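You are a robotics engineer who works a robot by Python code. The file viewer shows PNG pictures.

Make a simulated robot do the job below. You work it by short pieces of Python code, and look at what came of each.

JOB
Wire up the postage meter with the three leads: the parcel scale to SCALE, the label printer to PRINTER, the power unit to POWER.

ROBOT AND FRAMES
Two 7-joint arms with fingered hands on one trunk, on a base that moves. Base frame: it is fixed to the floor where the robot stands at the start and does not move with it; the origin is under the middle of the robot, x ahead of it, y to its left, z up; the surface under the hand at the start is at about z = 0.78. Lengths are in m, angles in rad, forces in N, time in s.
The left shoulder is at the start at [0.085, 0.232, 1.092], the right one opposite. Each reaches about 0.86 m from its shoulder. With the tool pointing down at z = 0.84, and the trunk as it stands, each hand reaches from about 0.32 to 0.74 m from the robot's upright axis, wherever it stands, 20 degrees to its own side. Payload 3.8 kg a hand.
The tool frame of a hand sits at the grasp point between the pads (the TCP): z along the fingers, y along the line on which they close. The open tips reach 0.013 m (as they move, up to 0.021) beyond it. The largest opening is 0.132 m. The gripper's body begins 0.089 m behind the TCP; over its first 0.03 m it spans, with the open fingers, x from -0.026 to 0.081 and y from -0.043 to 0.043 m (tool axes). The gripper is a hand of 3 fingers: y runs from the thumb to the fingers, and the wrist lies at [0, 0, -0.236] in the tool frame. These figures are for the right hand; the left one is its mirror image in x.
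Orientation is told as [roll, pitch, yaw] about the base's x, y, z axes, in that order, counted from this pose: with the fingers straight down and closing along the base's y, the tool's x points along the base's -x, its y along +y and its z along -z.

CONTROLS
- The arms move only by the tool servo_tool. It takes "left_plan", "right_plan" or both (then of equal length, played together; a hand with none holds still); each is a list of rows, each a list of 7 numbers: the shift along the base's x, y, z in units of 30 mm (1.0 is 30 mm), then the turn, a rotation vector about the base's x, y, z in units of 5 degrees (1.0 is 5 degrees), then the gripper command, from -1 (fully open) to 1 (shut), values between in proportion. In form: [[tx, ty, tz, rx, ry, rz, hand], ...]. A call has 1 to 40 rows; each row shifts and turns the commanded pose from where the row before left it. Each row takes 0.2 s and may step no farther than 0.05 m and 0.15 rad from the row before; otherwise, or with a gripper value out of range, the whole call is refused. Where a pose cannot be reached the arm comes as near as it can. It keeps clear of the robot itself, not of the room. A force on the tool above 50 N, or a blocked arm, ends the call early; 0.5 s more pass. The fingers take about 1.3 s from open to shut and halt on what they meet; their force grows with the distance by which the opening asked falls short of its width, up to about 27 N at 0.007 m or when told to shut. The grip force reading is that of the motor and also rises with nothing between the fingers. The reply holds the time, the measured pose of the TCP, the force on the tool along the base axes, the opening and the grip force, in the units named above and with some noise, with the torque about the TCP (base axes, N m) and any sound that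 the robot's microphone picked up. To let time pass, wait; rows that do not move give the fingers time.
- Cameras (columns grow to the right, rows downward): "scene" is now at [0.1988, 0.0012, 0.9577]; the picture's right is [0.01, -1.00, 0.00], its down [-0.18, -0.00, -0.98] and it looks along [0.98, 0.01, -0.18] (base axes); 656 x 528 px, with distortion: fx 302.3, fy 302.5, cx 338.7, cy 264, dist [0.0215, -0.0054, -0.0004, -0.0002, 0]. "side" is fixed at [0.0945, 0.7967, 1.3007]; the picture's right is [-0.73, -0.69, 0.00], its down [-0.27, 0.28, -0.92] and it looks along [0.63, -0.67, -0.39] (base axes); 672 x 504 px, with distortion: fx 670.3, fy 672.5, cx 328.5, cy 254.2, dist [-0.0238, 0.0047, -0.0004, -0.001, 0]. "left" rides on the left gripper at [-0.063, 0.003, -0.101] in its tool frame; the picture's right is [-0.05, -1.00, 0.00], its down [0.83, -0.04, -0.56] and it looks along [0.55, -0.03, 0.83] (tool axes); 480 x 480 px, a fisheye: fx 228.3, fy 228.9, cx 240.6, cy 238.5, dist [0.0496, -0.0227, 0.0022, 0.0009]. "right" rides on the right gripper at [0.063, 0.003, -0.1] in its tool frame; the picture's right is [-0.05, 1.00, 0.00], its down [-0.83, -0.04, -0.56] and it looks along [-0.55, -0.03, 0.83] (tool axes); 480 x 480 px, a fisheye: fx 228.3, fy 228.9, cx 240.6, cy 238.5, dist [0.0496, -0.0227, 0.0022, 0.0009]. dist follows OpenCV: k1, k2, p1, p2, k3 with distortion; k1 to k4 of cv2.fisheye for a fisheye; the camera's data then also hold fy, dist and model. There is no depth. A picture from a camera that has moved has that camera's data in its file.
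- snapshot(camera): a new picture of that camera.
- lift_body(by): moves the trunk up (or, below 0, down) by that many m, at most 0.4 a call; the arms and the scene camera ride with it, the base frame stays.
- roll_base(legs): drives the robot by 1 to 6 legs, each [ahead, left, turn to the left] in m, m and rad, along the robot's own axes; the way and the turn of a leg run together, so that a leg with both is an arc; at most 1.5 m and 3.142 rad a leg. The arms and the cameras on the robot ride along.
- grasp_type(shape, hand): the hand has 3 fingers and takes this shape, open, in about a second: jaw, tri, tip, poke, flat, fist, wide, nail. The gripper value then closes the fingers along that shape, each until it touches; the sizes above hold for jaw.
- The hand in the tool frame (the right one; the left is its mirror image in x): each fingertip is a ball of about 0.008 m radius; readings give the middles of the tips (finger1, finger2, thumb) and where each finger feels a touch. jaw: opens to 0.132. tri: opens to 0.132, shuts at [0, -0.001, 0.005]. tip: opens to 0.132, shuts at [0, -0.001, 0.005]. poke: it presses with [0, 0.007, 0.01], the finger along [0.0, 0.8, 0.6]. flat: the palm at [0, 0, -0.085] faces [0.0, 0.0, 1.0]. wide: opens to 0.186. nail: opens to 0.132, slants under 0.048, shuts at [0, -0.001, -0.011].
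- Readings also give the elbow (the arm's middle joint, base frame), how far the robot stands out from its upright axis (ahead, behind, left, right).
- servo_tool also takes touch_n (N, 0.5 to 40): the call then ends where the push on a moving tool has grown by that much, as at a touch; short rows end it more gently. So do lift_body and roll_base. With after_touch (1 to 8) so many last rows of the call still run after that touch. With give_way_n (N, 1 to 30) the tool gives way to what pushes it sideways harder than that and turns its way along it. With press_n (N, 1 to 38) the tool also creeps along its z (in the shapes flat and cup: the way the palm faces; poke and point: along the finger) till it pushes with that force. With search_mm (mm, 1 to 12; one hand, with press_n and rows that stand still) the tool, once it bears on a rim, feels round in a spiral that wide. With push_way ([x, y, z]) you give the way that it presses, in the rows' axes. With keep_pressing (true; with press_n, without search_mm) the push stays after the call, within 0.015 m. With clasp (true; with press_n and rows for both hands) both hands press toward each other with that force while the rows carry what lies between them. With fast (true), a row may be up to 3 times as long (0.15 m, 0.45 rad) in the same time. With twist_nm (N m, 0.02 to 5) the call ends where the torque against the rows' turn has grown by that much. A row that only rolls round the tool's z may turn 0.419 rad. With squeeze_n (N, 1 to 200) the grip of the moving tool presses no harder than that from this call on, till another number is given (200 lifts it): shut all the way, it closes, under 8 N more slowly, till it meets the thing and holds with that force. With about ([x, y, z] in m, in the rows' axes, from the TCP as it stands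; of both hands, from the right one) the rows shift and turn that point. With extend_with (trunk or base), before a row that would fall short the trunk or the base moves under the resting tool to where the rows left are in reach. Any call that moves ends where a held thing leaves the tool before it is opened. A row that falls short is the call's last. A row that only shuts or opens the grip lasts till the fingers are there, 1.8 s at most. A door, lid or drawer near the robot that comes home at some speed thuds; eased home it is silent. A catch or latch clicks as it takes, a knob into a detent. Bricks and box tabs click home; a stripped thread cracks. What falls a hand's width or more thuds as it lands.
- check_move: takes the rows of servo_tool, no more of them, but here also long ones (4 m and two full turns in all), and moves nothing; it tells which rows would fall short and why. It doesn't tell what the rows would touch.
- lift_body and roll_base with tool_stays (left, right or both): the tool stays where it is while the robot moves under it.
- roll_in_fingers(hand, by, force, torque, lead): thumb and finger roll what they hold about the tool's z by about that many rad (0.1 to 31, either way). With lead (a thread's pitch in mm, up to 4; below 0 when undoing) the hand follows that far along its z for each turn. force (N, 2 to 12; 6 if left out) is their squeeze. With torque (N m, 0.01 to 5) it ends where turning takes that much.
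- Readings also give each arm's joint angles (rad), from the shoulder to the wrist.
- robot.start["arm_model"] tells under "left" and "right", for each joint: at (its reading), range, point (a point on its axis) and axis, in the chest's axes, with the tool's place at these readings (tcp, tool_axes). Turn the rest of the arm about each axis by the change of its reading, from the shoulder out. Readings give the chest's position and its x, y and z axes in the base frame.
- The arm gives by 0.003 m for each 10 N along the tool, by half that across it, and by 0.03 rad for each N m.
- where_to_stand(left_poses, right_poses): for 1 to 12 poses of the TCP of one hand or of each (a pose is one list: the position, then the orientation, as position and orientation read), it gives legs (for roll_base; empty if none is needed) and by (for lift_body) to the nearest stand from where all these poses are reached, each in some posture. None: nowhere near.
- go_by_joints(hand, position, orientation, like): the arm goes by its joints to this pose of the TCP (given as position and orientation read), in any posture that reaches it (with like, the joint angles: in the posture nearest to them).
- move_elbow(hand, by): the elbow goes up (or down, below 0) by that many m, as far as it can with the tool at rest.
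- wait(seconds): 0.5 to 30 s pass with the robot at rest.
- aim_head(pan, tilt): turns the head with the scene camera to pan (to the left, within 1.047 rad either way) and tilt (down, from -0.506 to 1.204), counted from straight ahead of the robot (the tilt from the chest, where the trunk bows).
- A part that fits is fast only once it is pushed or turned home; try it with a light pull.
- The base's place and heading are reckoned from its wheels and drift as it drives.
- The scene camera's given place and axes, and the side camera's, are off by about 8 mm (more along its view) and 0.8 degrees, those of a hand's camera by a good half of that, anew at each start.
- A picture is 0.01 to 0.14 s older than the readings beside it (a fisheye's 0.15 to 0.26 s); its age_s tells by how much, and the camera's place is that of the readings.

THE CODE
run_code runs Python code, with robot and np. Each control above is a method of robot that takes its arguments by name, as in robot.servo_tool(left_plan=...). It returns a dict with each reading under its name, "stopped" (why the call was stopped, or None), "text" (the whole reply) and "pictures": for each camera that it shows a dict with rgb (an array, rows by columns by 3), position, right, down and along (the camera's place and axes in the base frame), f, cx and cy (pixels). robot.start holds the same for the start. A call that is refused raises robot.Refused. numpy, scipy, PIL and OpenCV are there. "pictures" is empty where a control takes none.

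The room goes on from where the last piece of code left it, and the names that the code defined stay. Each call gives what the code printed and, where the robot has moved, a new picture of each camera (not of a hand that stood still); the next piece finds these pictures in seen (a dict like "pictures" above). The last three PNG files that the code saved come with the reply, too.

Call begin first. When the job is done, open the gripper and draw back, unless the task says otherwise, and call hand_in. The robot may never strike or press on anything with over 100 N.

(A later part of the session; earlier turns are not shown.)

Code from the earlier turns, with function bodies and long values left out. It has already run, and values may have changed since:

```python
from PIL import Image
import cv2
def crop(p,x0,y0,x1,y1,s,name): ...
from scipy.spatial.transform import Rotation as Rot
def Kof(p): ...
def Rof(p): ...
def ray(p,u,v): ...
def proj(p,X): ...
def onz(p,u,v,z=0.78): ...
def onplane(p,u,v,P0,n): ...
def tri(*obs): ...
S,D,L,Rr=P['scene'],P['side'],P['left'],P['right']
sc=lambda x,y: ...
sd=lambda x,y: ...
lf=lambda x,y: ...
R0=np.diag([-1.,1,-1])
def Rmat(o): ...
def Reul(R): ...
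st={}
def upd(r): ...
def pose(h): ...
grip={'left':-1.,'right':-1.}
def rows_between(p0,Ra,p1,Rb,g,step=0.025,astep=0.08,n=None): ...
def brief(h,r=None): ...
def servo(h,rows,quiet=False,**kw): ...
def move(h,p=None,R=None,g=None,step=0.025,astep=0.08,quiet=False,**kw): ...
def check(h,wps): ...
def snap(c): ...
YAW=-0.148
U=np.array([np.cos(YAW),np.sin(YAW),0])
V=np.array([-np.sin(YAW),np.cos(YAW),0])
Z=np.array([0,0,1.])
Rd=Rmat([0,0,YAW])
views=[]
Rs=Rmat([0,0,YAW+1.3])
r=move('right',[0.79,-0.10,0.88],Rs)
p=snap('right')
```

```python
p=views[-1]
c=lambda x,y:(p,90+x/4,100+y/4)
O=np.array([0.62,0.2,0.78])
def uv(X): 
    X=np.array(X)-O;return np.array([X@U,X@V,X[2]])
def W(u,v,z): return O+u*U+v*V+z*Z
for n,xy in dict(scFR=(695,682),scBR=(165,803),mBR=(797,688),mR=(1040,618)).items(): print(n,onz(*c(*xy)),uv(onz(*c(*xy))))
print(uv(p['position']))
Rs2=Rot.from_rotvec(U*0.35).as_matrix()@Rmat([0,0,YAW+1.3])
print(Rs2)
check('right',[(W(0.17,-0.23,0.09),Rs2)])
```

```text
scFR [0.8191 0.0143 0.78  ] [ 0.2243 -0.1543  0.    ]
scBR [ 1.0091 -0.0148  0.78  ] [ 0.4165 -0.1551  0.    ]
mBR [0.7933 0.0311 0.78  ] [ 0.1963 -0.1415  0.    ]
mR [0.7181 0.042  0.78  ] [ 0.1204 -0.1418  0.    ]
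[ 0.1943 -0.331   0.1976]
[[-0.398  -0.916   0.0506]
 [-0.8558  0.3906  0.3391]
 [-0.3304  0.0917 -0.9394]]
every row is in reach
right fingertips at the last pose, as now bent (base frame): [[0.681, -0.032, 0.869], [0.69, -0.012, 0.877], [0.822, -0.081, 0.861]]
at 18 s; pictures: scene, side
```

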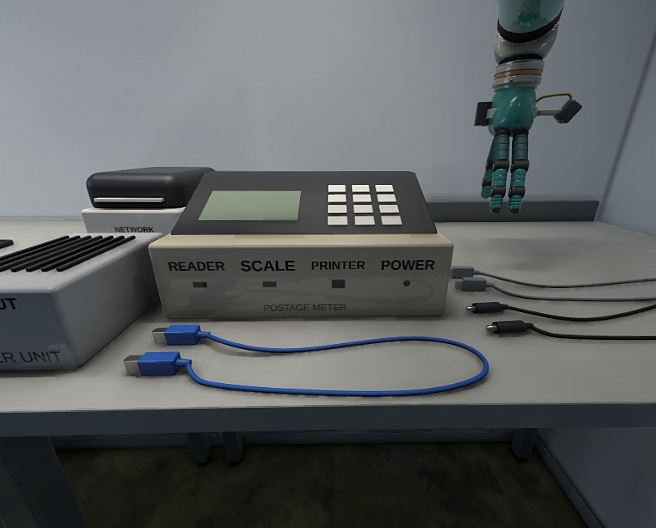

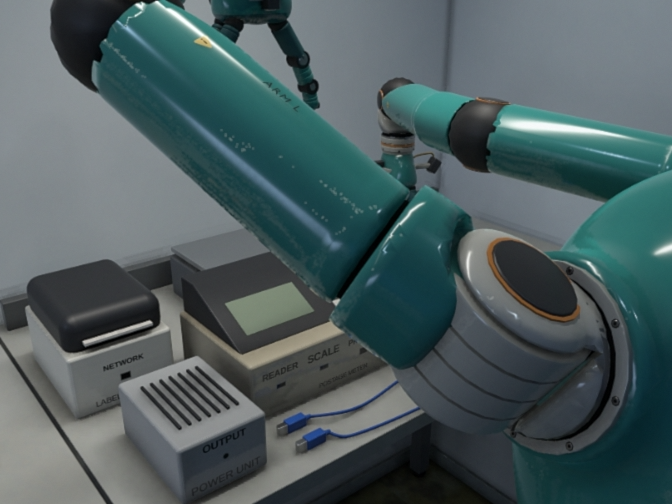

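```python
Rs2=Rot.from_rotvec(U*0.65).as_matrix()@Rmat([0,0,YAW+1.45])
check('right',[(W(0.175,-0.20,0.085),Rs2)])
r=move('right',W(0.175,-0.20,0.085),Rs2)
p=snap('right');views.append(p)
print(uv(p['position']))
crop(p,160,150,340,330,6,'a.png')
```

```text
every row is in reach
right fingertips at the last pose, as now bent (base frame): [[0.688, -0.012, 0.86], [0.694, 0.007, 0.875], [0.835, -0.04, 0.858]]
right pos [ 0.7622 -0.0232  0.8665] ori [ 0.086 -0.639  1.274] F [ 0.7  0.4 -0.6] T [-0.01 -0.03 -0.01] w 0.1322 gf 0.0 t 20.3 | right joints allow a turn about the tool's z of: [3.491, -2.443]
[ 0.1637 -0.3105  0.1296]
at 20 s; pictures: scene, right, side, a.png
```

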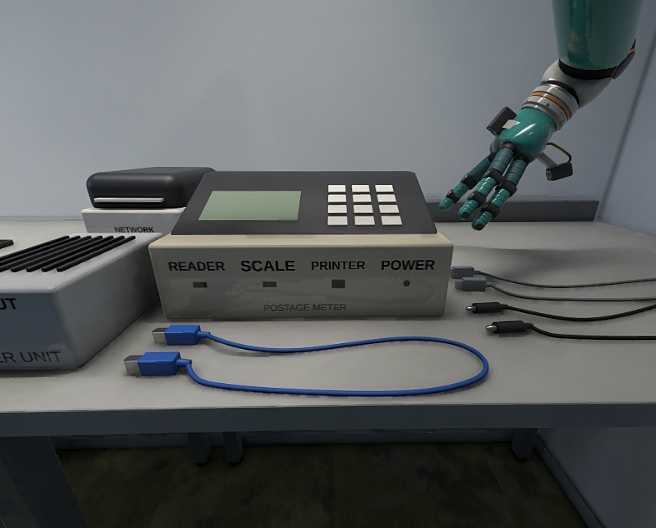

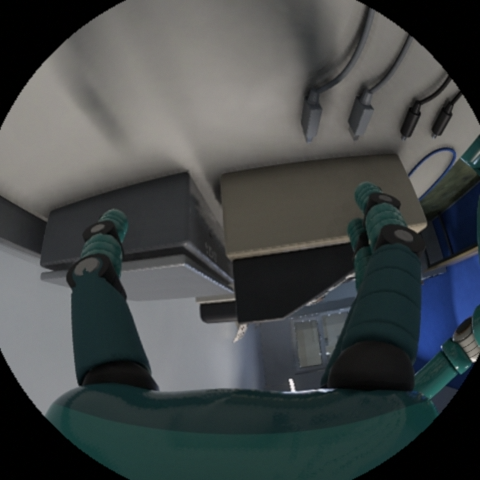

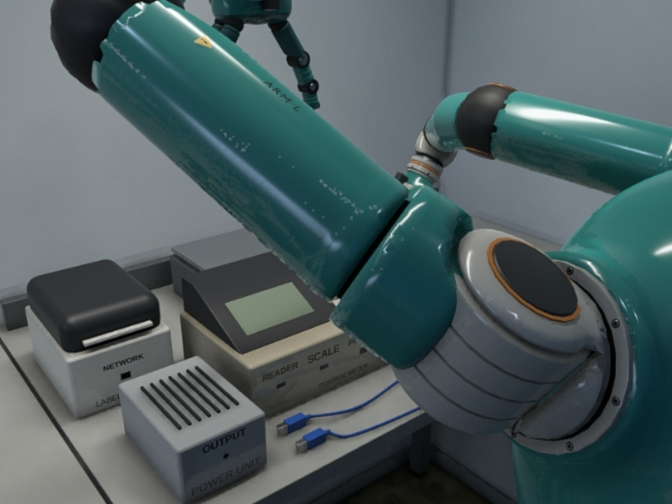

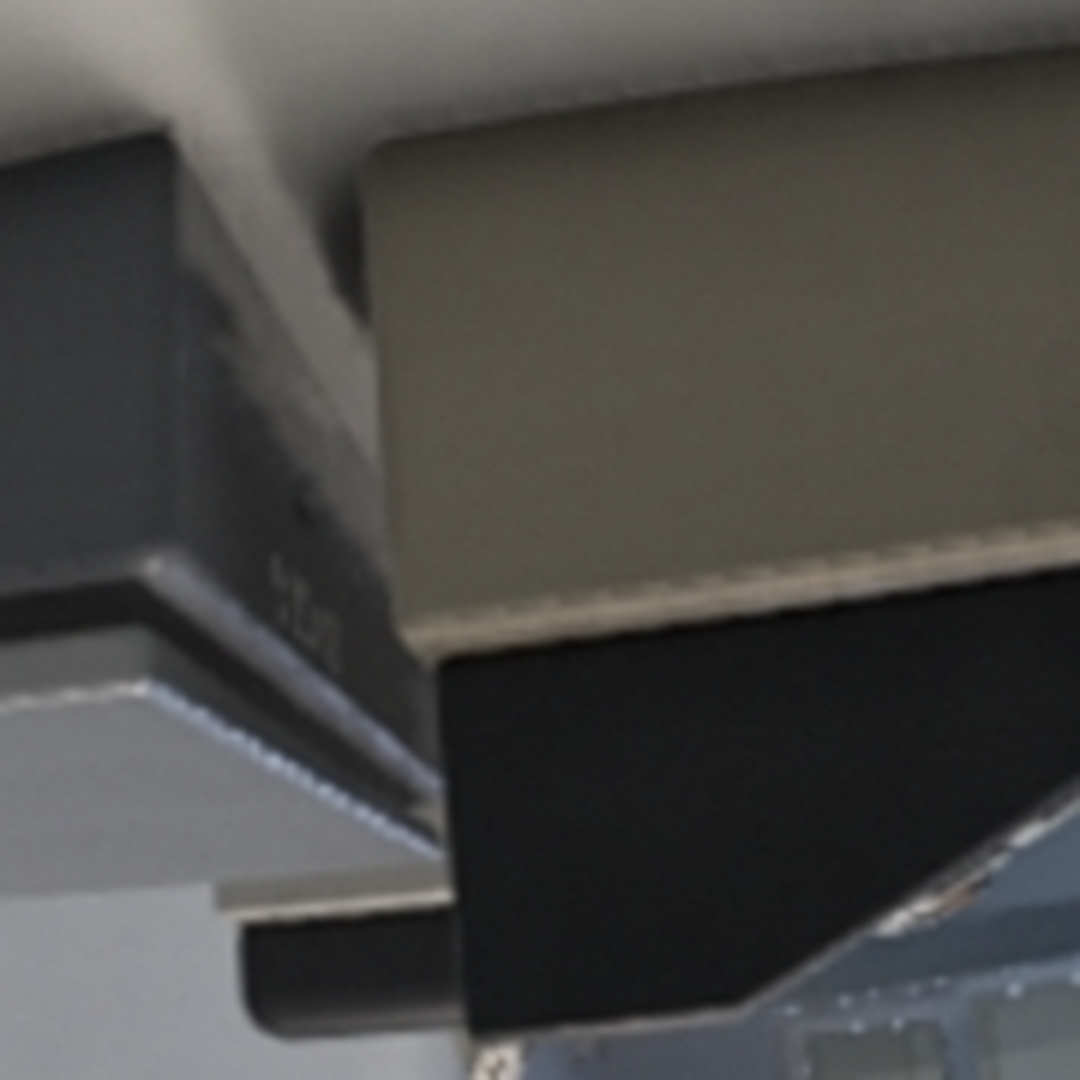

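```python
def shot(c='right'):
    p=snap(c)
    if c in('left','right'):
        p['tcp'],p['Rt']=pose(c)
    p['cam']=c
    views.append(p);return p
def look(p,X,half=0.04,size=800,up=None,name=None,enh=False):
    """virtual pinhole view of picture p centred on the 3D point X"""
    o=np.array(p['position']);a=np.array(X)-o;dist=np.linalg.norm(a);a/=dist
    upv=Z if up is None else np.array(up)
    rr=np.cross(a,upv);rr/=np.linalg.norm(rr);dd=np.cross(a,rr)
    g=(np.arange(size)-size/2+.5)/size*2*half
    G=np.array(X)+g[None,:,None]*rr+g[:,None,None]*dd
    m=proj(p,G.reshape(-1,3)).reshape(size,size,2).astype(np.float32)
    im=cv2.remap(p['rgb'],m[...,0],m[...,1],cv2.INTER_CUBIC)
    if enh:
        lo,hi=np.percentile(im,[0.2,99.8]);im=(np.clip((im-lo)/(hi-lo),0,1)**0.75*255).astype(np.uint8)
    if name: Image.fromarray(im).save(name)
    return im
def ortho(p,C,ax,ay,hx,hy,res=1e-4,grid=0.01,enh=False):
    """picture p laid on the plane through C; ax to the right, ay up"""
    nx,ny=int(round(2*hx/res)),int(round(2*hy/res))
    gx=(np.arange(nx)-nx/2)*res;gy=-(np.arange(ny)-ny/2)*res
    G=np.array(C)+gx[None,:,None]*np.array(ax)+gy[:,None,None]*np.array(ay)
    m=proj(p,G.reshape(-1,3)).reshape(ny,nx,2).astype(np.float32)
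    im=cv2.remap(p['rgb'],m[...,0],m[...,1],cv2.INTER_CUBIC)
    if enh:
        lo,hi=np.percentile(im,[0.2,99.8]);im=(np.clip((im-lo)/(hi-lo),0,1)**0.75*255).astype(np.uint8)
    im=np.ascontiguousarray(im)
    if grid:
        for i in range(-int(hx/grid),int(hx/grid)+1):
            for j in range(-int(hy/grid),int(hy/grid)+1):
                cv2.drawMarker(im,(int(round(nx/2+i*grid/res)),int(round(ny/2-j*grid/res))),(255,0,0) if (i or j) else (0,255,0),cv2.MARKER_CROSS,6 if (i or j) else 14,1)
    return im
def save(name,*ims,cols=None):
    cols=cols or len(ims)
    h=max(i.shape[0] for i in ims);w=max(i.shape[1] for i in ims)
    rows=int(np.ceil(len(ims)/cols));out=np.zeros((rows*h,cols*w,3),np.uint8)
    for k,i in enumerate(ims): out[k//cols*h:k//cols*h+i.shape[0],k%cols*w:k%cols*w+i.shape[1]]=i
    Image.fromarray(out).save(name)
R90=Rmat([0,0,YAW+np.pi/2])
r=move('right',W(0.13,-0.24,0.10),R90)
r=move('right',W(0.045,-0.225,0.035),R90)
p=shot()
save('a.png',ortho(p,W(0.045,-0.205,0.008),-V,U,0.05,0.09,res=1.5e-4))
```

```text
right pos [ 0.7159 -0.0564  0.8815] ori [-0.002 -0.001  1.421] F [-0.6 -0.2 -0.3] T [-0.03  0.01  0.01] w 0.1322 gf 0.0 t 22.5 | right joints allow a turn about the tool's z of: [3.665, -2.443]
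right pos [ 0.6299 -0.0299  0.8145] ori [ 0.    -0.001  1.421] F [0.1 0.2 0.2] T [-0.07 -0.02  0.01] w 0.1322 gf 0.0 t 23.9 | right joints allow a turn about the tool's z of: [3.84, -2.094]
at 24 s; pictures: scene, right, side, a.png
```

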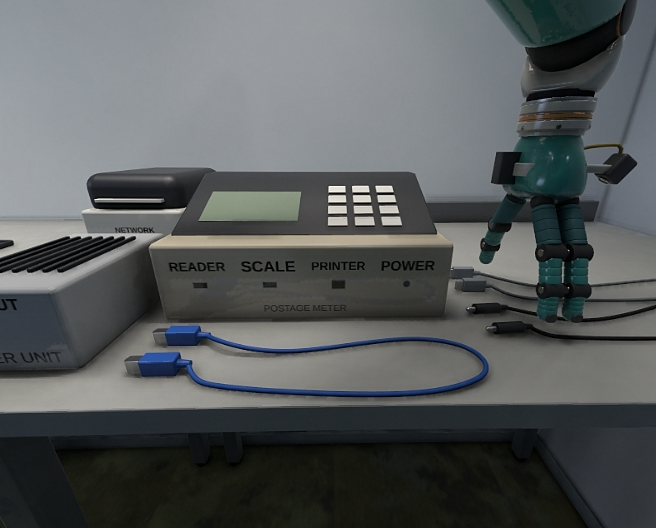

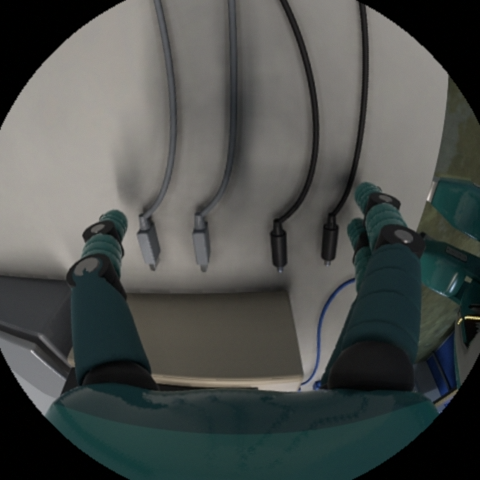

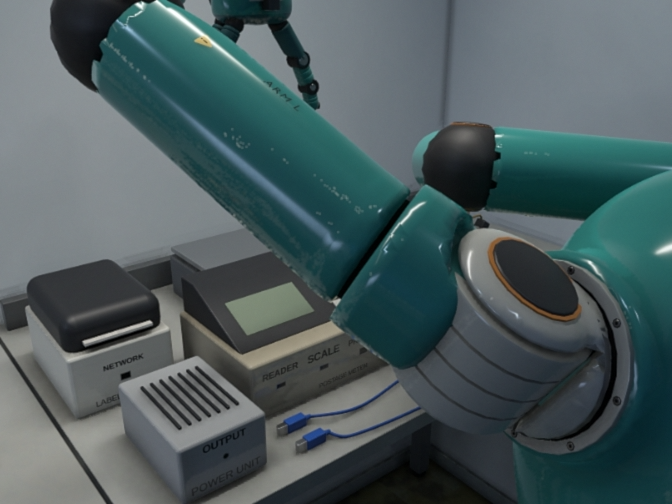

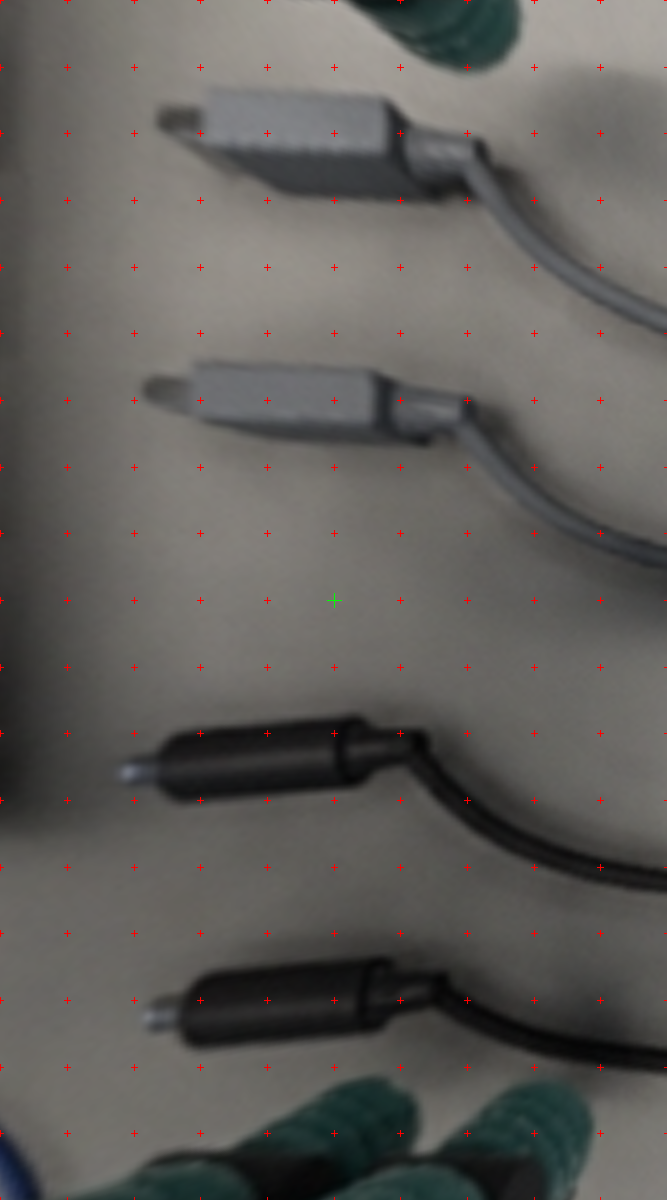

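```python
def Rw(yaw=0,tu=0,tv=0):
    """yaw about z from the bench axes, then a tilt about U and about V"""
    return Rot.from_rotvec(U*tu+V*tv).as_matrix()@Rmat([0,0,YAW+yaw])
r=move('right',W(0.04,-0.235,0.21),R90)
r=move('left',W(0.0,0.36,0.38),Rw(0))
cal=[]
for pos,R in [(W(0.05,-0.12,0.20),Rw(np.pi/2)),(W(0.06,-0.07,0.20),Rw(2.2)),(W(0.05,-0.07,0.19),Rw(0.8)),(W(0.04,-0.06,0.18),Rw(0)),(W(0.0,-0.02,0.18),Rw(-0.7)),(W(0.0,-0.06,0.16),Rw(0,0,-0.4)),(W(-0.05,-0.06,0.08),Rw(0,0,-0.5)),(W(-0.05,-0.10,0.06),Rw(0.4,0,-0.2)),(W(-0.04,0.03,0.05),Rw(0,0,-0.4))]:
    r=move('right',pos,R)
    robot.wait(seconds=0.5);upd(robot.wait(seconds=0.5))
    cal.append(shot())
save('a.png',*[p['rgb'] for p in cal],cols=3)
```

```text
right pos [ 0.6257 -0.0394  0.9873] ori [ 0.    -0.003  1.421] F [0.  0.  0.3] T [ 0.05  0.01 -0.02] w 0.1322 gf 0.0 t 25.8 | right joints allow a turn about the tool's z of: [3.84, -2.269]
left pos [0.6717 0.556  1.1606] ori [-0.003  0.001 -0.146] F [0.3 0.6 1.1] T [ 0.02  0.04 -0.01] w 0.1318 gf 0.1 t 28.3 | left joints allow a turn about the tool's z of: [1.92, -4.014]
right pos [0.6498 0.0742 0.9811] ori [0.002 0.003 1.423] F [ 0.4  0.4 -0.4] T [ 0.    0.02 -0.01] w 0.1322 gf 0.1 t 29.8 | right joints allow a turn about the tool's z of: [3.491, -1.396]
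right pos [0.67   0.1216 0.9804] ori [0.007 0.005 2.048] F [-1.1 -0.1 -0.2] T [0.01 0.02 0.03] w 0.1322 gf 0.1 t 32.8 | right joints allow a turn about the tool's z of: [3.84, -1.92]
right pos [0.6611 0.1229 0.9712] ori [ 0.005 -0.006  0.655] F [-0.1 -0.1 -0.5] T [ 0.01 -0.02  0.01] w 0.1322 gf 0.1 t 37.9 | right joints allow a turn about the tool's z of: [2.443, -3.316]
right pos [0.6599 0.1251 0.9693] ori [0.009 0.001 0.469] F [ 0.  -0.6  0. ] T [-0.01  0.    0.01] w 0.1322 gf 0.1 t 39.9 | right hand out of reach, approached as far as the arm can: row 4 (row 4: joint 1, 2, 3 at its end (1 is at the shoulder); short by 0.004 m and 0.07 rad) | right joints allow a turn about the tool's z of: [2.269, -3.491]
right pos [0.6595 0.1249 0.9693] ori [0.009 0.004 0.399] F [0.  0.3 0.3] T [-0.01 -0.01  0.03] w 0.1322 gf 0.1 t 41.6 | right hand out of reach, approached as far as the arm can: row 2 (row 2: joint 1, 2, 3 at its end (1 is at the shoulder); short by 0.006 m and 0.07 rad) | right joints allow a turn about the tool's z of: [2.269, -3.665]
right pos [0.6597 0.1249 0.9696] ori [0.015 0.001 0.389] F [ 0.  -0.1  0.5] T [-0.01  0.02  0.01] w 0.1322 gf 0.1 t 43.1 | right hand out of reach, approached as far as the arm can: row 1 (row 1: joint 1, 2, 3 at its end (1 is at the shoulder); short by 0.007 m and 0.07 rad) | right joints allow a turn about the tool's z of: [2.269, -3.665]
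right pos [0.6601 0.1252 0.9703] ori [0.013 0.001 0.391] F [-0.7 -0.6 -0.3] T [ 0.02 -0.01 -0.02] w 0.1322 gf 0.1 t 44.6 | right hand out of reach, approached as far as the arm can: row 1 (row 1: joint 1, 2, 3 at its end (1 is at the shoulder); short by 0.015 m and 0.07 rad) | right joints allow a turn about the tool's z of: [2.269, -3.665]
right pos [0.66   0.1251 0.9703] ori [0.013 0.003 0.389] F [ 0.3 -0.3 -0.6] T [-0.01 -0.03  0.  ] w 0.1322 gf 0.1 t 45.9 | right hand out of reach, approached as far as the arm can: row 1 (row 1: joint 1, 2, 3 at its end (1 is at the shoulder); short by 0.023 m and 0.035 rad) | right joints allow a turn about the tool's z of: [2.269, -3.665]
right pos [0.659  0.125  0.9671] ori [ 0.009 -0.007  0.381] F [-0.3 -0.5  0.8] T [0.   0.   0.01] w 0.1322 gf 0.0 t 47.3 | right hand out of reach, approached as far as the arm can: row 1 (row 1: joint 1, 2, 3 at its end (1 is at the shoulder); short by 0.021 m and 0.07 rad) | right joints allow a turn about the tool's z of: [2.269, -3.665]
at 48 s; pictures: scene, right, left, side, a.png
```

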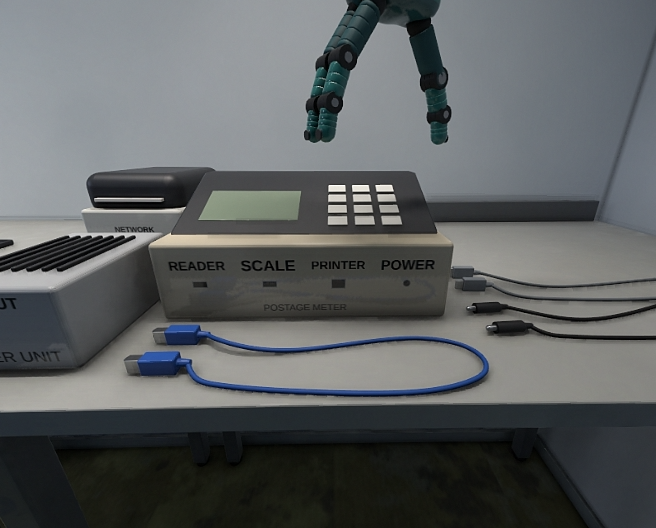

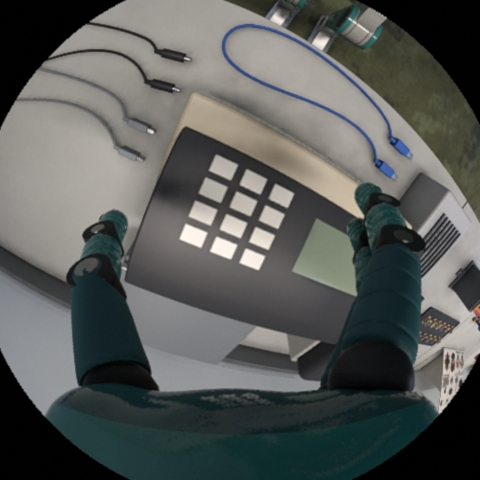

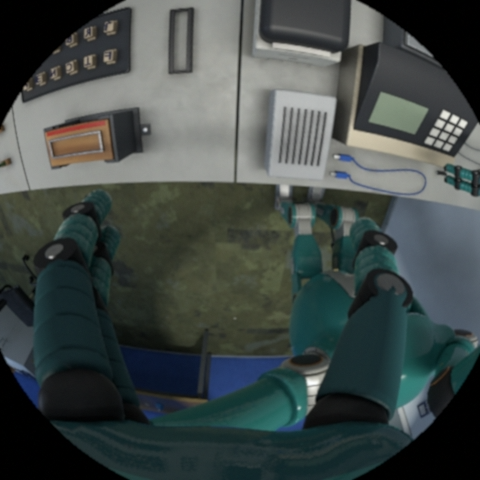

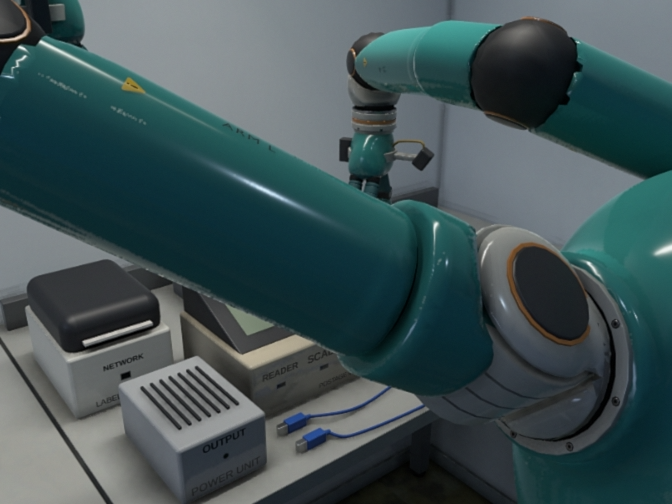

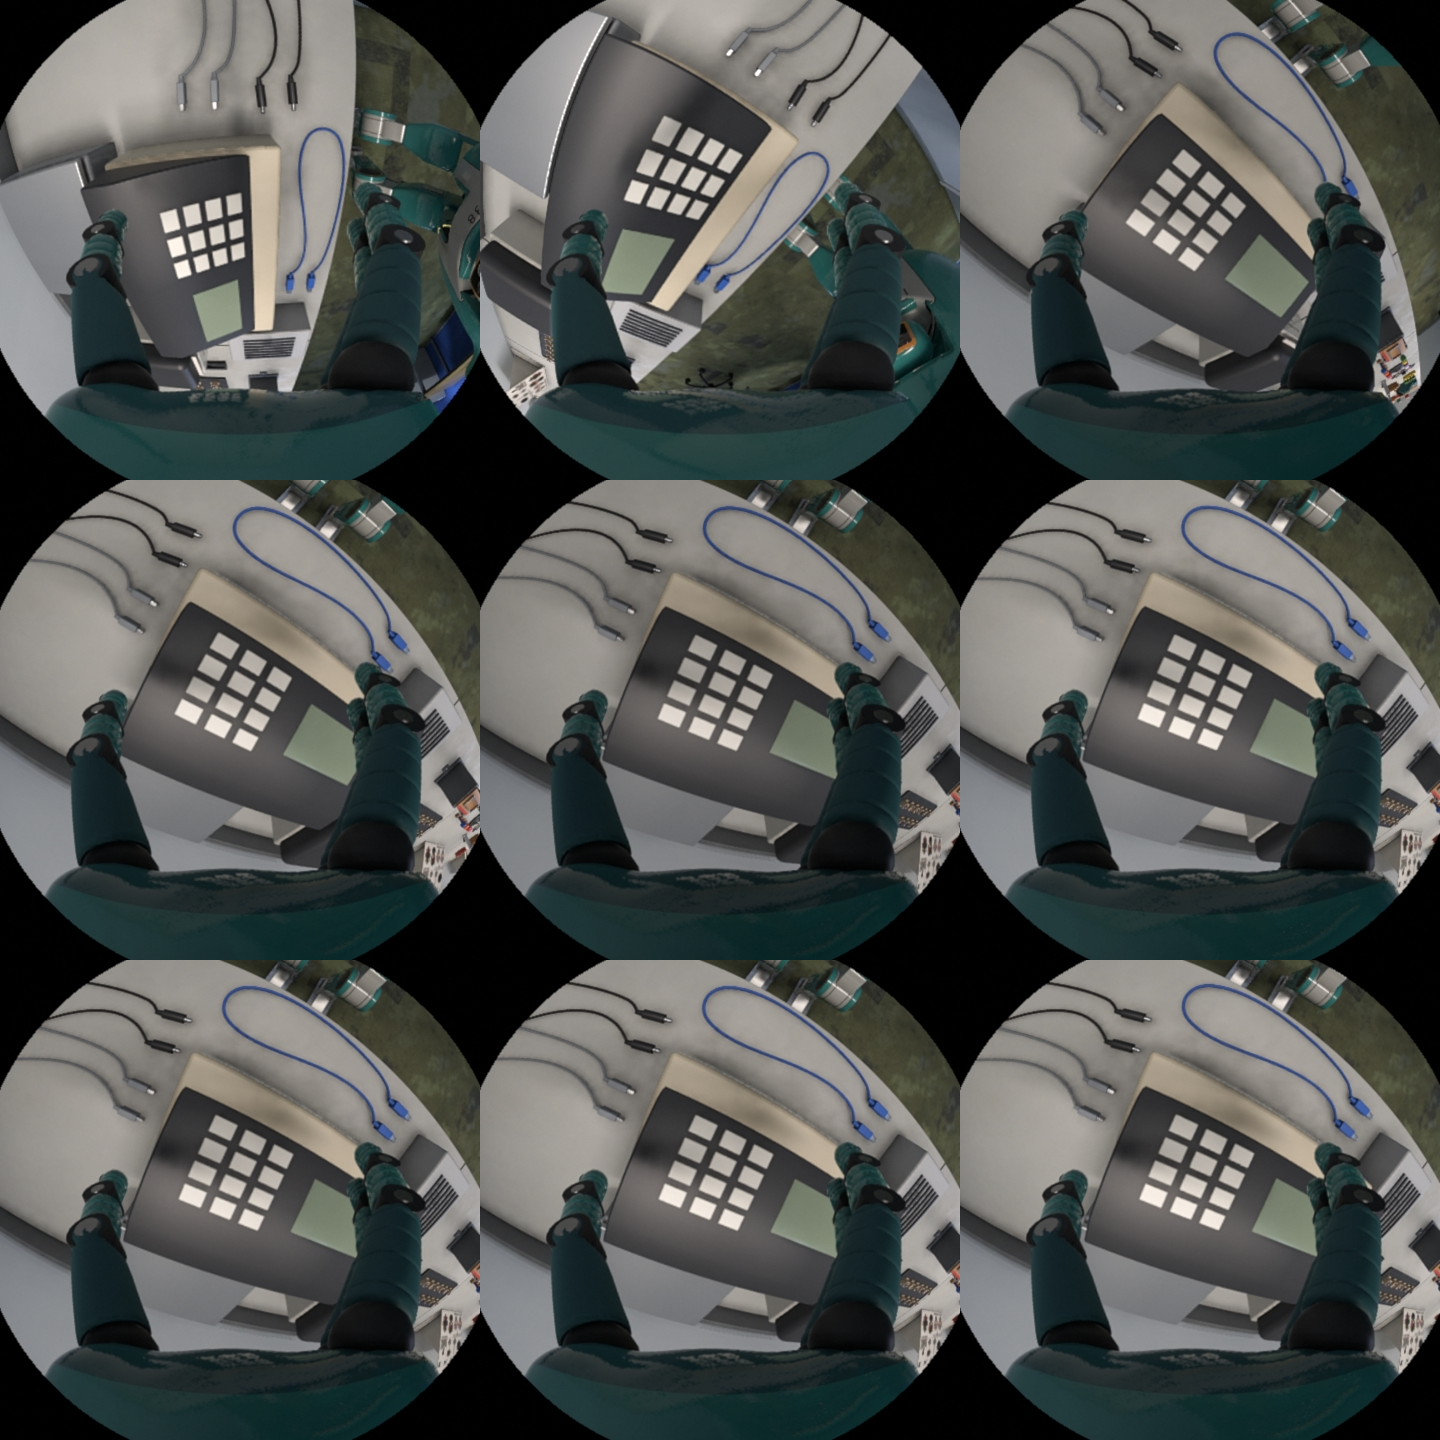

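```python
print(st['right_joint angles'],st['right_elbow'],st['left_joint angles'],st['left_elbow'],st['chest position'],st['chest axes'])
AM=robot.start['arm_model']
def fk(h,q,chest=None,allpts=False):
    m=AM[h];Rr=np.eye(3);t=np.zeros(3);pts=[]
    for i in range(7):
        a=np.array(m['axis'][i]);a=a/np.linalg.norm(a);c=np.array(m['point'][i])
        pts.append(Rr@c+t)
        Ri=Rot.from_rotvec(a*(q[i]-m['at'][i])).as_matrix()
        t=t+Rr@(c-Ri@c);Rr=Rr@Ri
    p=Rr@np.array(m['tcp'])+t;Rt=Rr@np.array(m['tool_axes']).T
    cp,ca=chest if chest else (np.array(st['chest position']),np.array(st['chest axes']).T)
    if allpts: return cp+ca@p,ca@Rt,np.array([cp+ca@x for x in pts])
    return cp+ca@p,ca@Rt
p_,R_,pts=fk('right',st['right_joint angles'],allpts=True)
print(p_,pose('right')[0],Reul(R_),st['right_orientation']);print(pts)
from scipy.optimize import least_squares
def ik(h,p,R,q0,chest=None,wq=0.002):
    rg=np.array(AM[h]['range'])
    def f(q):
        a,b=fk(h,q,chest)
        return np.r_[a-p,0.2*Rot.from_matrix(b@R.T).as_rotvec(),wq*(q-q0)]
    s=least_squares(f,np.clip(q0,rg[:,0]+1e-3,rg[:,1]-1e-3),bounds=(rg[:,0],rg[:,1]),max_nfev=60)
    return s.x,np.linalg.norm(s.fun[:6])
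def postures(h,p,R,n=40,chest=None):
    rg=np.array(AM[h]['range']);rng=np.random.default_rng(0);out=[]
    for i in range(n):
        q,e=ik(h,p,R,rng.uniform(rg[:,0],rg[:,1]),chest,wq=1e-4)
        if e<0.002:
            el=fk(h,q,chest,True)[2][3];mg=np.min(np.minimum(q-rg[:,0],rg[:,1]-q))
            out.append((mg,q,el))
    out.sort(key=lambda x:-x[0])
    for mg,q,el in out[:12]: print(round(mg,2),q.round(2),uv(el).round(3))
    return out
print('front'); o=postures('right',W(-0.035,0.03,0.04),Rw(0))
print('PU'); o=postures('right',W(-0.09,0.24,0.04),Rw(0))
```

```text
[2.948, -0.422, 2.545, 1.581, 1.178, 1.464, 0.681] [0.3866, 0.2412, 1.2257] [2.798, 1.562, -1.787, 1.454, -1.105, 2.016, -1.084] [0.4421, 0.6888, 1.2571] [0.2033, 0.2388, 1.0768] [[0.8865, -0.1316, -0.4436], [0.1469, 0.9892, 0.0], [0.4388, -0.0652, 0.8962]]
[0.6604 0.1262 0.9669] [0.6591 0.1249 0.9672] [ 0.0082 -0.0073  0.3806] [0.009, -0.007, 0.381]
[[0.1955 0.0641 1.0679]
 [0.2075 0.0047 1.1008]
 [0.2535 0.0808 1.1387]
 [0.3867 0.2446 1.2239]
 [0.4838 0.2216 1.2252]
 [0.6596 0.1238 1.2032]
 [0.6597 0.1243 1.1482]]
front
0.51 [ 1.97  0.55 -1.37  1.75  1.55 -1.49  0.06] [-0.047 -0.268  0.3  ]
0.29 [ 1.78  0.48 -1.13  1.75  1.39 -1.72  0.03] [-0.054 -0.266  0.237]
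0.26 [ 1.75  0.47 -1.1   1.75  1.36 -1.75  0.03] [-0.056 -0.265  0.229]
0.2 [ 2.72  0.33 -2.29  1.74 -0.7   0.69  2.81] [-0.121 -0.158  0.492]
0.18 [ 1.69  0.43 -1.02  1.74  1.3  -1.83  0.01] [-0.061 -0.26   0.207]
0.16 [ 2.7   0.35 -2.26  1.74 -0.75  0.7   2.84] [-0.117 -0.164  0.489]
0.09 [ 1.62  0.38 -0.93  1.74  1.22 -1.92 -0.02] [-0.069 -0.252  0.184]
0.0 [ 1.56  0.33 -0.85  1.74  1.13 -2.01 -0.06] [-0.079 -0.243  0.162]
0.0 [ 1.56  0.33 -0.85  1.74  1.13 -2.01 -0.06] [-0.079 -0.243  0.162]
PU
0.29 [ 2.23 -0.11 -1.48  1.01  1.74 -1.41  0.  ] [-0.118 -0.055  0.32 ]
0.28 [ 2.18 -0.12 -1.4   1.01  1.65 -1.46  0.01] [-0.117 -0.056  0.306]
0.26 [ 2.1  -0.14 -1.3   1.01  1.51 -1.54  0.01] [-0.117 -0.058  0.286]
0.25 [ 2.06 -0.15 -1.23  1.01  1.42 -1.6   0.  ] [-0.118 -0.058  0.273]
0.25 [ 2.05 -0.15 -1.22  1.01  1.41 -1.6   0.  ] [-0.118 -0.058  0.271]
0.19 [ 1.92 -0.21 -1.02  1.    1.17 -1.74 -0.04] [-0.128 -0.054  0.237]
0.15 [ 2.67 -0.22 -2.13  1.   -0.48  1.03  2.85] [-0.18  -0.013  0.408]
0.06 [ 1.76 -0.34 -0.74  0.99  0.77 -1.91 -0.16] [-0.156 -0.04   0.196]
0.05 [ 2.85 -0.35 -2.43  0.99  0.05  0.98  2.59] [-0.227  0.015  0.418]
0.01 [ 1.7  -0.39 -0.63  0.99 -2.53  1.96  2.92] [-0.17  -0.033  0.185]
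0.0 [ 1.78 -0.32 -0.78  1.   -2.31  1.89  3.  ] [-0.152 -0.043  0.201]
0.0 [ 2.53 -0.15 -1.9   1.01 -0.83  1.13  3.  ] [-0.15  -0.032  0.386]
at 48 s; pictures: none, as the robot has not moved
```

```python
class Halt(Exception): pass
def servo(h,rows,quiet=False,ok=False,**kw):
    r=None
    for i in range(0,len(rows),40):
        r=upd(robot.servo_tool(**{h+'_plan':[[float(x) for x in q] for q in rows[i:i+40]]},**kw))
        bad=r['stopped'] or 'out of reach' in r['text']
        if bad: break
    grip[h]=rows[-1][6]
    if not quiet or bad: brief(h,r)
    if bad and not ok: raise Halt('move did not finish')
    return r
def brief(h,r=None):
    s=f"{h} uvz {uv(st[h+'_position'])} ori {np.array(st[h+'_orientation'])-[0,0,YAW]} Fuvz {np.array([U,V,Z])@np.array(st[h+'_ft_force']).round(1)} w {st[h+'_gripper_width']} gf {st[h+'_finger_force']} t {st['clock']}"
    if r is not None:
        if r.get('stopped'): s+=' STOPPED: '+str(r['stopped'])
        known=('clock','trunk travel','robot x','stands out','chest ','head pan','right joints allow','left joints allow')+tuple(a+'_'+b for a in('left','right') for b in('position','orientation','ft_force','wrist_torque','gripper_width','finger_force','shape','fingertips','joint angles','elbow'))
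        ex=[l for l in r['text'].split('\n') if not l.startswith(known)]
        if ex: s+=' | '+' | '.join(ex)
    print(s)
check('right',[(W(0.03,-0.2,0.30),Rw(0.8))])
r=move('right',W(0.03,-0.2,0.30),Rw(0.8))
q0=np.array(st['right_joint angles']);print(q0)
o=postures('right',W(0.03,-0.2,0.30),Rw(0.8))
```

```text
every row is in reach
right fingertips at the last pose, as now bent (base frame): [[0.566, 0.05, 1.075], [0.585, 0.065, 1.075], [0.666, -0.061, 1.075]]
right uvz [ 0.0304 -0.2009  0.3004] ori [ 0.008 -0.005  0.796] Fuvz [ 0.4399 -0.2377 -0.3   ] w 0.1322 gf 0.1 t 50.2
[ 2.899 -0.262  2.122  1.641  1.066  1.728  0.063]
0.33 [ 2.64  1.21 -1.73  1.66 -0.99  1.65  1.72] [-0.163 -0.425  0.495]
0.23 [ 2.45  1.21 -1.45  1.66 -1.09  1.77  1.79] [-0.144 -0.432  0.463]
0.1 [ 2.87 -0.29  2.08  1.65  1.09  1.75  0.04] [-0.204 -0.026  0.47 ]
0.1 [ 2.83 -0.31  2.02  1.65  1.12  1.79  0.02] [-0.199 -0.024  0.459]
0.07 [ 2.78 -0.33  1.93  1.65  1.16  1.84 -0.  ] [-0.192 -0.021  0.446]
0.06 [ 2.91  1.13 -2.14  1.65 -0.82  1.48  1.58] [-0.191 -0.402  0.542]
0.05 [ 2.92  1.13 -2.15  1.65 -0.81  1.48  1.58] [-0.192 -0.401  0.544]
0.0 [ 2.14  1.13 -0.97  1.65 -1.25  2.01  1.89] [-0.111 -0.427  0.402]
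0.0 [ 2.14  1.13 -0.97  1.65 -1.25  2.01  1.89] [-0.111 -0.427  0.402]
0.0 [ 2.59 -0.36  1.65  1.66  1.28  2.01 -0.07] [-0.169 -0.021  0.403]
0.0 [ 2.13  1.13 -0.97  1.65 -1.25  2.01  1.89] [-0.111 -0.427  0.402]
0.0 [ 2.13  1.13 -0.97  1.65  1.89 -2.01 -1.25] [-0.111 -0.427  0.402]
at 50 s; pictures: scene, right, side
```

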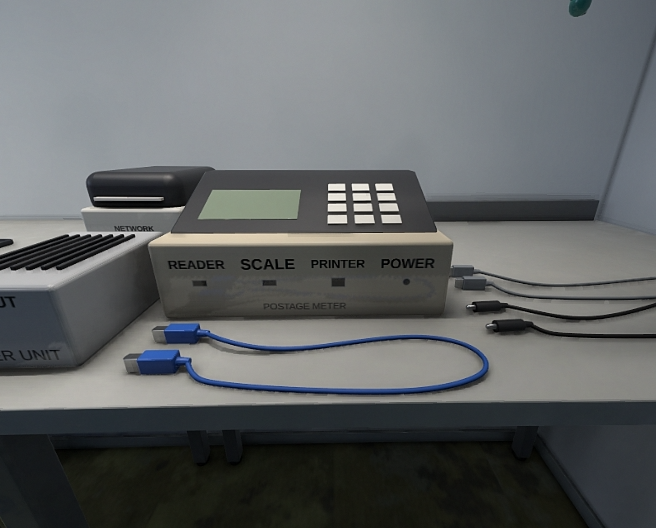

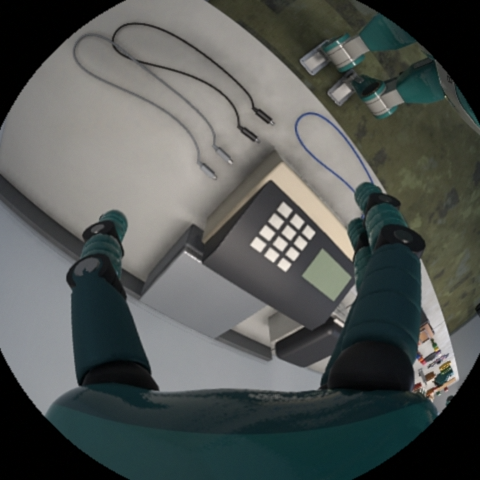

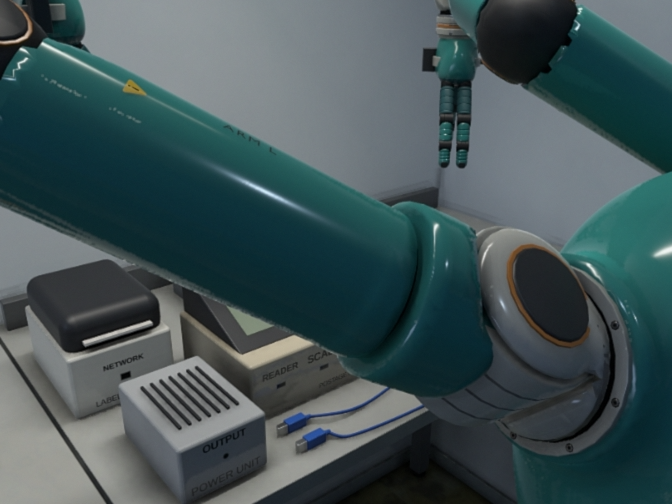

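```python
q1,e=ik('right',W(0.0,-0.25,0.30),Rw(0.3),np.array([2.5,1.2,-1.55,1.66,2.08,-1.72,-1.0]));print(q1,e)
for s in np.linspace(0,1,9):
    a,b,pts=fk('right',q0+(q1-q0)*s,allpts=True);print(uv(a).round(2),uv(pts[3]).round(2),uv(pts[5]).round(2))
try:
    r=upd(robot.go_by_joints(hand='right',position=[float(x) for x in W(0.0,-0.25,0.30)],orientation=[0,0,YAW+0.3],like=[float(x) for x in q1]));brief('right',r);print(st['right_joint angles'])
except robot.Refused as e: print('refused',e)
```

```text
[ 2.5328  1.3879 -1.5526  1.7946  2.0983 -1.755  -0.9063] 6.84722280313556e-06
[ 0.03 -0.2   0.3 ] [-0.21 -0.03  0.48] [ 0.03 -0.2   0.54]
[ 0.07 -0.43  0.47] [-0.18 -0.09  0.51] [-0.05 -0.32  0.64]
[-0.09 -0.61  0.67] [-0.16 -0.14  0.54] [-0.17 -0.39  0.71]
[-0.36 -0.58  0.84] [-0.15 -0.2   0.55] [-0.29 -0.38  0.75]
[-0.52 -0.34  0.92] [-0.15 -0.26  0.55] [-0.35 -0.31  0.77]
[-0.44 -0.05  0.88] [-0.15 -0.31  0.54] [-0.33 -0.22  0.76]
[-0.2   0.07  0.71] [-0.15 -0.37  0.52] [-0.23 -0.16  0.73]
[-0.   -0.03  0.49] [-0.16 -0.42  0.5 ] [-0.11 -0.17  0.65]
[ 0.   -0.25  0.3 ] [-0.19 -0.47  0.47] [ 0.   -0.25  0.54]
refused it found no way there; nothing moved
at 50 s; pictures: scene, side
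```

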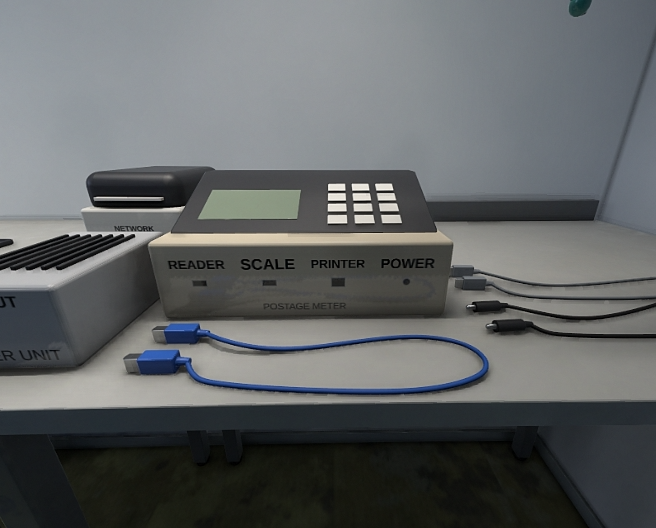

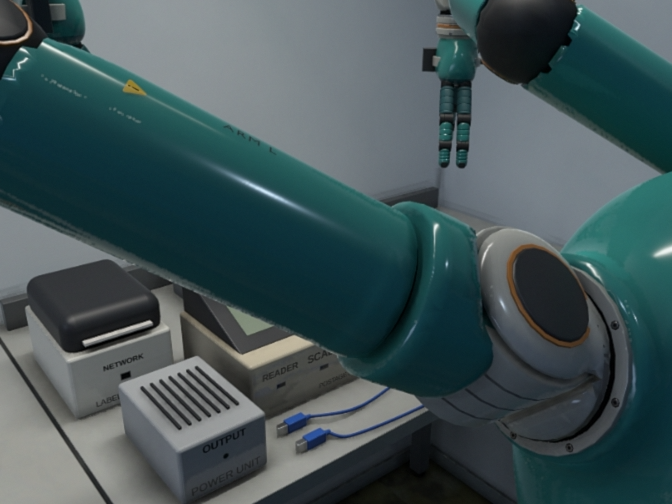

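```python
def swivel(h,Pw,q3,qi):
    def f(x):
        q=np.array([x[0],x[1],q3,x[2],0,0,0]);return fk(h,q,allpts=True)[2][5]-Pw
    s=least_squares(f,[qi[0],qi[1],qi[3]]);return s.x
Pw=W(0.08,-0.32,0.52)
path=[];qi=q0.copy()
for q3,q5,q6,q7 in [(2.0,1.07,1.0,0.0),(1.7,1.07,0.3,0),(1.1,0.9,0.15,0),(0.5,0.7,-0.2,0),(-0.1,0.8,-0.5,0),(-0.7,1.2,-0.8,-0.3),(-1.3,1.8,-1.2,-0.6)]:
    x=swivel('right',Pw,q3,qi);qi=np.array([x[0],x[1],q3,x[2],q5,q6,q7]);path.append(qi)
    a,b,pts=fk('right',qi,allpts=True);print(qi.round(2),uv(a).round(2),'elbow',uv(pts[3]).round(2),'z',(np.array([U,V,Z])@b[:,2]).round(2))
path.append(q1)
```

```text
[2.69 0.02 2.   1.46 1.07 1.   0.  ] [ 0.17 -0.43  0.34] elbow [-0.13 -0.11  0.47] z [ 0.4  -0.48 -0.78]
[ 2.5  -0.04  1.7   1.46  1.07  0.3   0.  ] [ 0.2  -0.52  0.52] elbow [-0.11 -0.11  0.42] z [ 0.53 -0.85  0.01]
[2.11 0.03 1.1  1.46 0.9  0.15 0.  ] [ 0.16 -0.49  0.66] elbow [-0.07 -0.15  0.32] z [ 0.35 -0.73  0.59]
[ 1.8   0.35  0.5   1.45  0.7  -0.2   0.  ] [ 0.19 -0.34  0.73] elbow [-0.05 -0.26  0.26] z [ 0.48 -0.07  0.87]
[ 1.7   0.84 -0.1   1.44  0.8  -0.5   0.  ] [ 0.27 -0.23  0.63] elbow [-0.08 -0.4   0.28] z [0.79 0.38 0.48]
[ 1.89  1.2  -0.7   1.45  1.2  -0.8  -0.3 ] [ 0.29 -0.22  0.48] elbow [-0.12 -0.46  0.35] z [ 0.9   0.41 -0.16]
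[ 2.23  1.34 -1.3   1.46  1.8  -1.2  -0.6 ] [ 0.21 -0.24  0.34] elbow [-0.16 -0.47  0.42] z [ 0.53  0.34 -0.78]
at 50 s; pictures: none, as the robot has not moved
```

```python
print('table right corners',uv(onz(D,665,283)),uv(onz(D,440,207)),uv(onz(S,543,273)))
Pw=W(0.09,-0.24,0.52)
path=[];qi=q0.copy()
for q3,q5,q6,q7 in [(2.0,1.07,1.0,0.0),(1.7,1.07,0.3,0),(1.1,0.9,0.15,0),(0.5,0.7,-0.2,0),(-0.1,0.8,-0.5,0),(-0.7,1.2,-0.8,-0.3),(-1.3,1.8,-1.2,-0.6)]:
    x=swivel('right',Pw,q3,qi);qi=np.array([x[0],x[1],q3,x[2],q5,q6,q7]);path.append(qi)
path.append(q1)
def goq(h,q):
    a,b=fk(h,q)
    r=upd(robot.go_by_joints(hand=h,position=[float(x) for x in a],orientation=[float(x) for x in Reul(b)],like=[float(x) for x in q]));brief(h,r)
    print('   want',q.round(2),'got',st[h+'_joint angles'])
    if r['stopped'] or np.abs(np.array(st[h+'_joint angles'])-q).max()>0.7: raise Halt('posture differs')
for q in path: goq('right',q)
```

```text
table right corners [-0.1238 -0.6455  0.    ] [ 0.4225 -0.6339  0.    ] [ 0.5278 -0.6906  0.    ]
right uvz [ 0.2    -0.3599  0.348 ] ori [-0.743  0.087  0.848] Fuvz [-0.524   0.1241 -0.3   ] w 0.1323 gf 0.0 t 51.8
   want [ 2.7  -0.13  2.    1.43  1.07  1.    0.  ] got [2.662, -0.14, 1.95, 1.424, 1.115, 1.035, -0.021]
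right uvz [ 0.2446 -0.4175  0.5374] ori [-1.645  0.257  0.703] Fuvz [0.2967 0.0442 0.1   ] w 0.1323 gf 0.1 t 53.4
   want [ 2.51 -0.18  1.7   1.43  1.07  0.3   0.  ] got [2.515, -0.182, 1.703, 1.435, 1.086, 0.297, -0.021]
right uvz [ 0.2031 -0.3925  0.6613] ori [-2.355  0.573  0.147] Fuvz [-0.2672 -0.2421 -0.6   ] w 0.1323 gf 0.1 t 55.9
   want [ 2.15 -0.12  1.1   1.43  0.9   0.15  0.  ] got [2.264, -0.168, 1.302, 1.433, -0.257, 0.105, 1.031]
Traceback (most recent call last):
  File "code16", line 13, in <module>
    for q in path: goq('right',q)
                   ~~~^^^^^^^^^^^
  File "code16", line 12, in goq
    if r['stopped'] or np.abs(np.array(st[h+'_joint angles'])-q).max()>0.7: raise Halt('posture differs')
                                                                            ^^^^^^^^^^^^^^^^^^^^^^^^^^^^^
Halt: posture differs
at 56 s; pictures: scene, right, side
```

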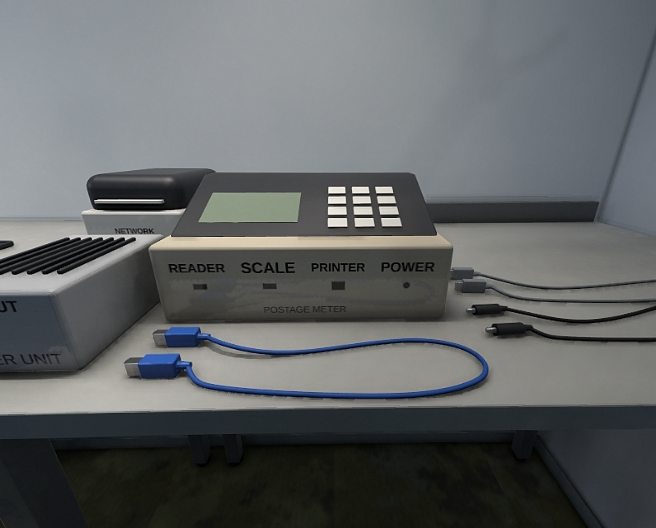

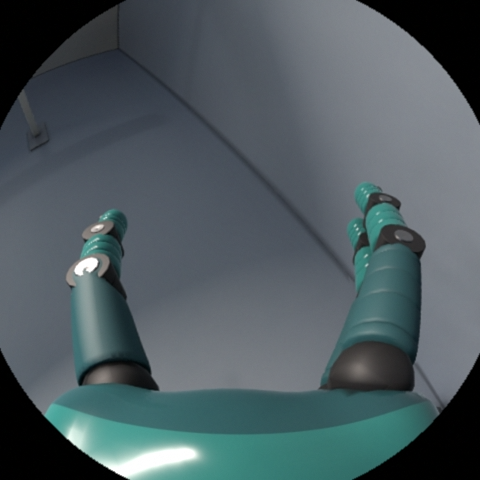

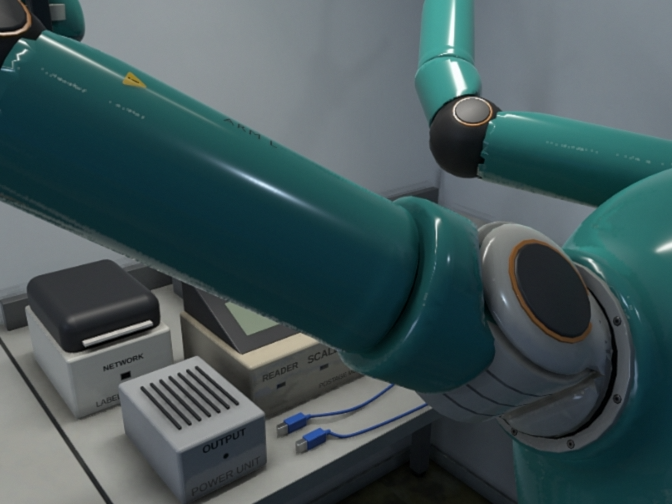

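```python
def goq(h,q,tol=0.7):
    a,b=fk(h,q)
    r=upd(robot.go_by_joints(hand=h,position=[float(x) for x in a],orientation=[float(x) for x in Reul(b)],like=[float(x) for x in q]));brief(h,r)
    print('   want',q.round(2),'got',st[h+'_joint angles'])
    if r['stopped'] or np.abs(np.array(st[h+'_joint angles'])-q)[[0,1,2,3,5]].max()>tol: raise Halt('posture differs')
for q in path[3:]: goq('right',q)
```

```text
right uvz [ 0.2078 -0.2396  0.7286] ori [ 2.819  0.426 -0.688] Fuvz [-0.0842 -0.1137  0.1   ] w 0.1323 gf 0.0 t 59.0
   want [ 1.86  0.17  0.5   1.42  0.7  -0.2   0.  ] got [2.4, -0.183, 1.508, 1.426, 0.915, -0.771, -1.065]
Traceback (most recent call last):
  File "code17", line 7, in <module>
    for q in path[3:]: goq('right',q)
                       ~~~^^^^^^^^^^^
  File "code17", line 6, in goq
    if r['stopped'] or np.abs(np.array(st[h+'_joint angles'])-q)[[0,1,2,3,5]].max()>tol: raise Halt('posture differs')
                                                                                         ^^^^^^^^^^^^^^^^^^^^^^^^^^^^^
Halt: posture differs
at 59 s; pictures: scene, right, side
```

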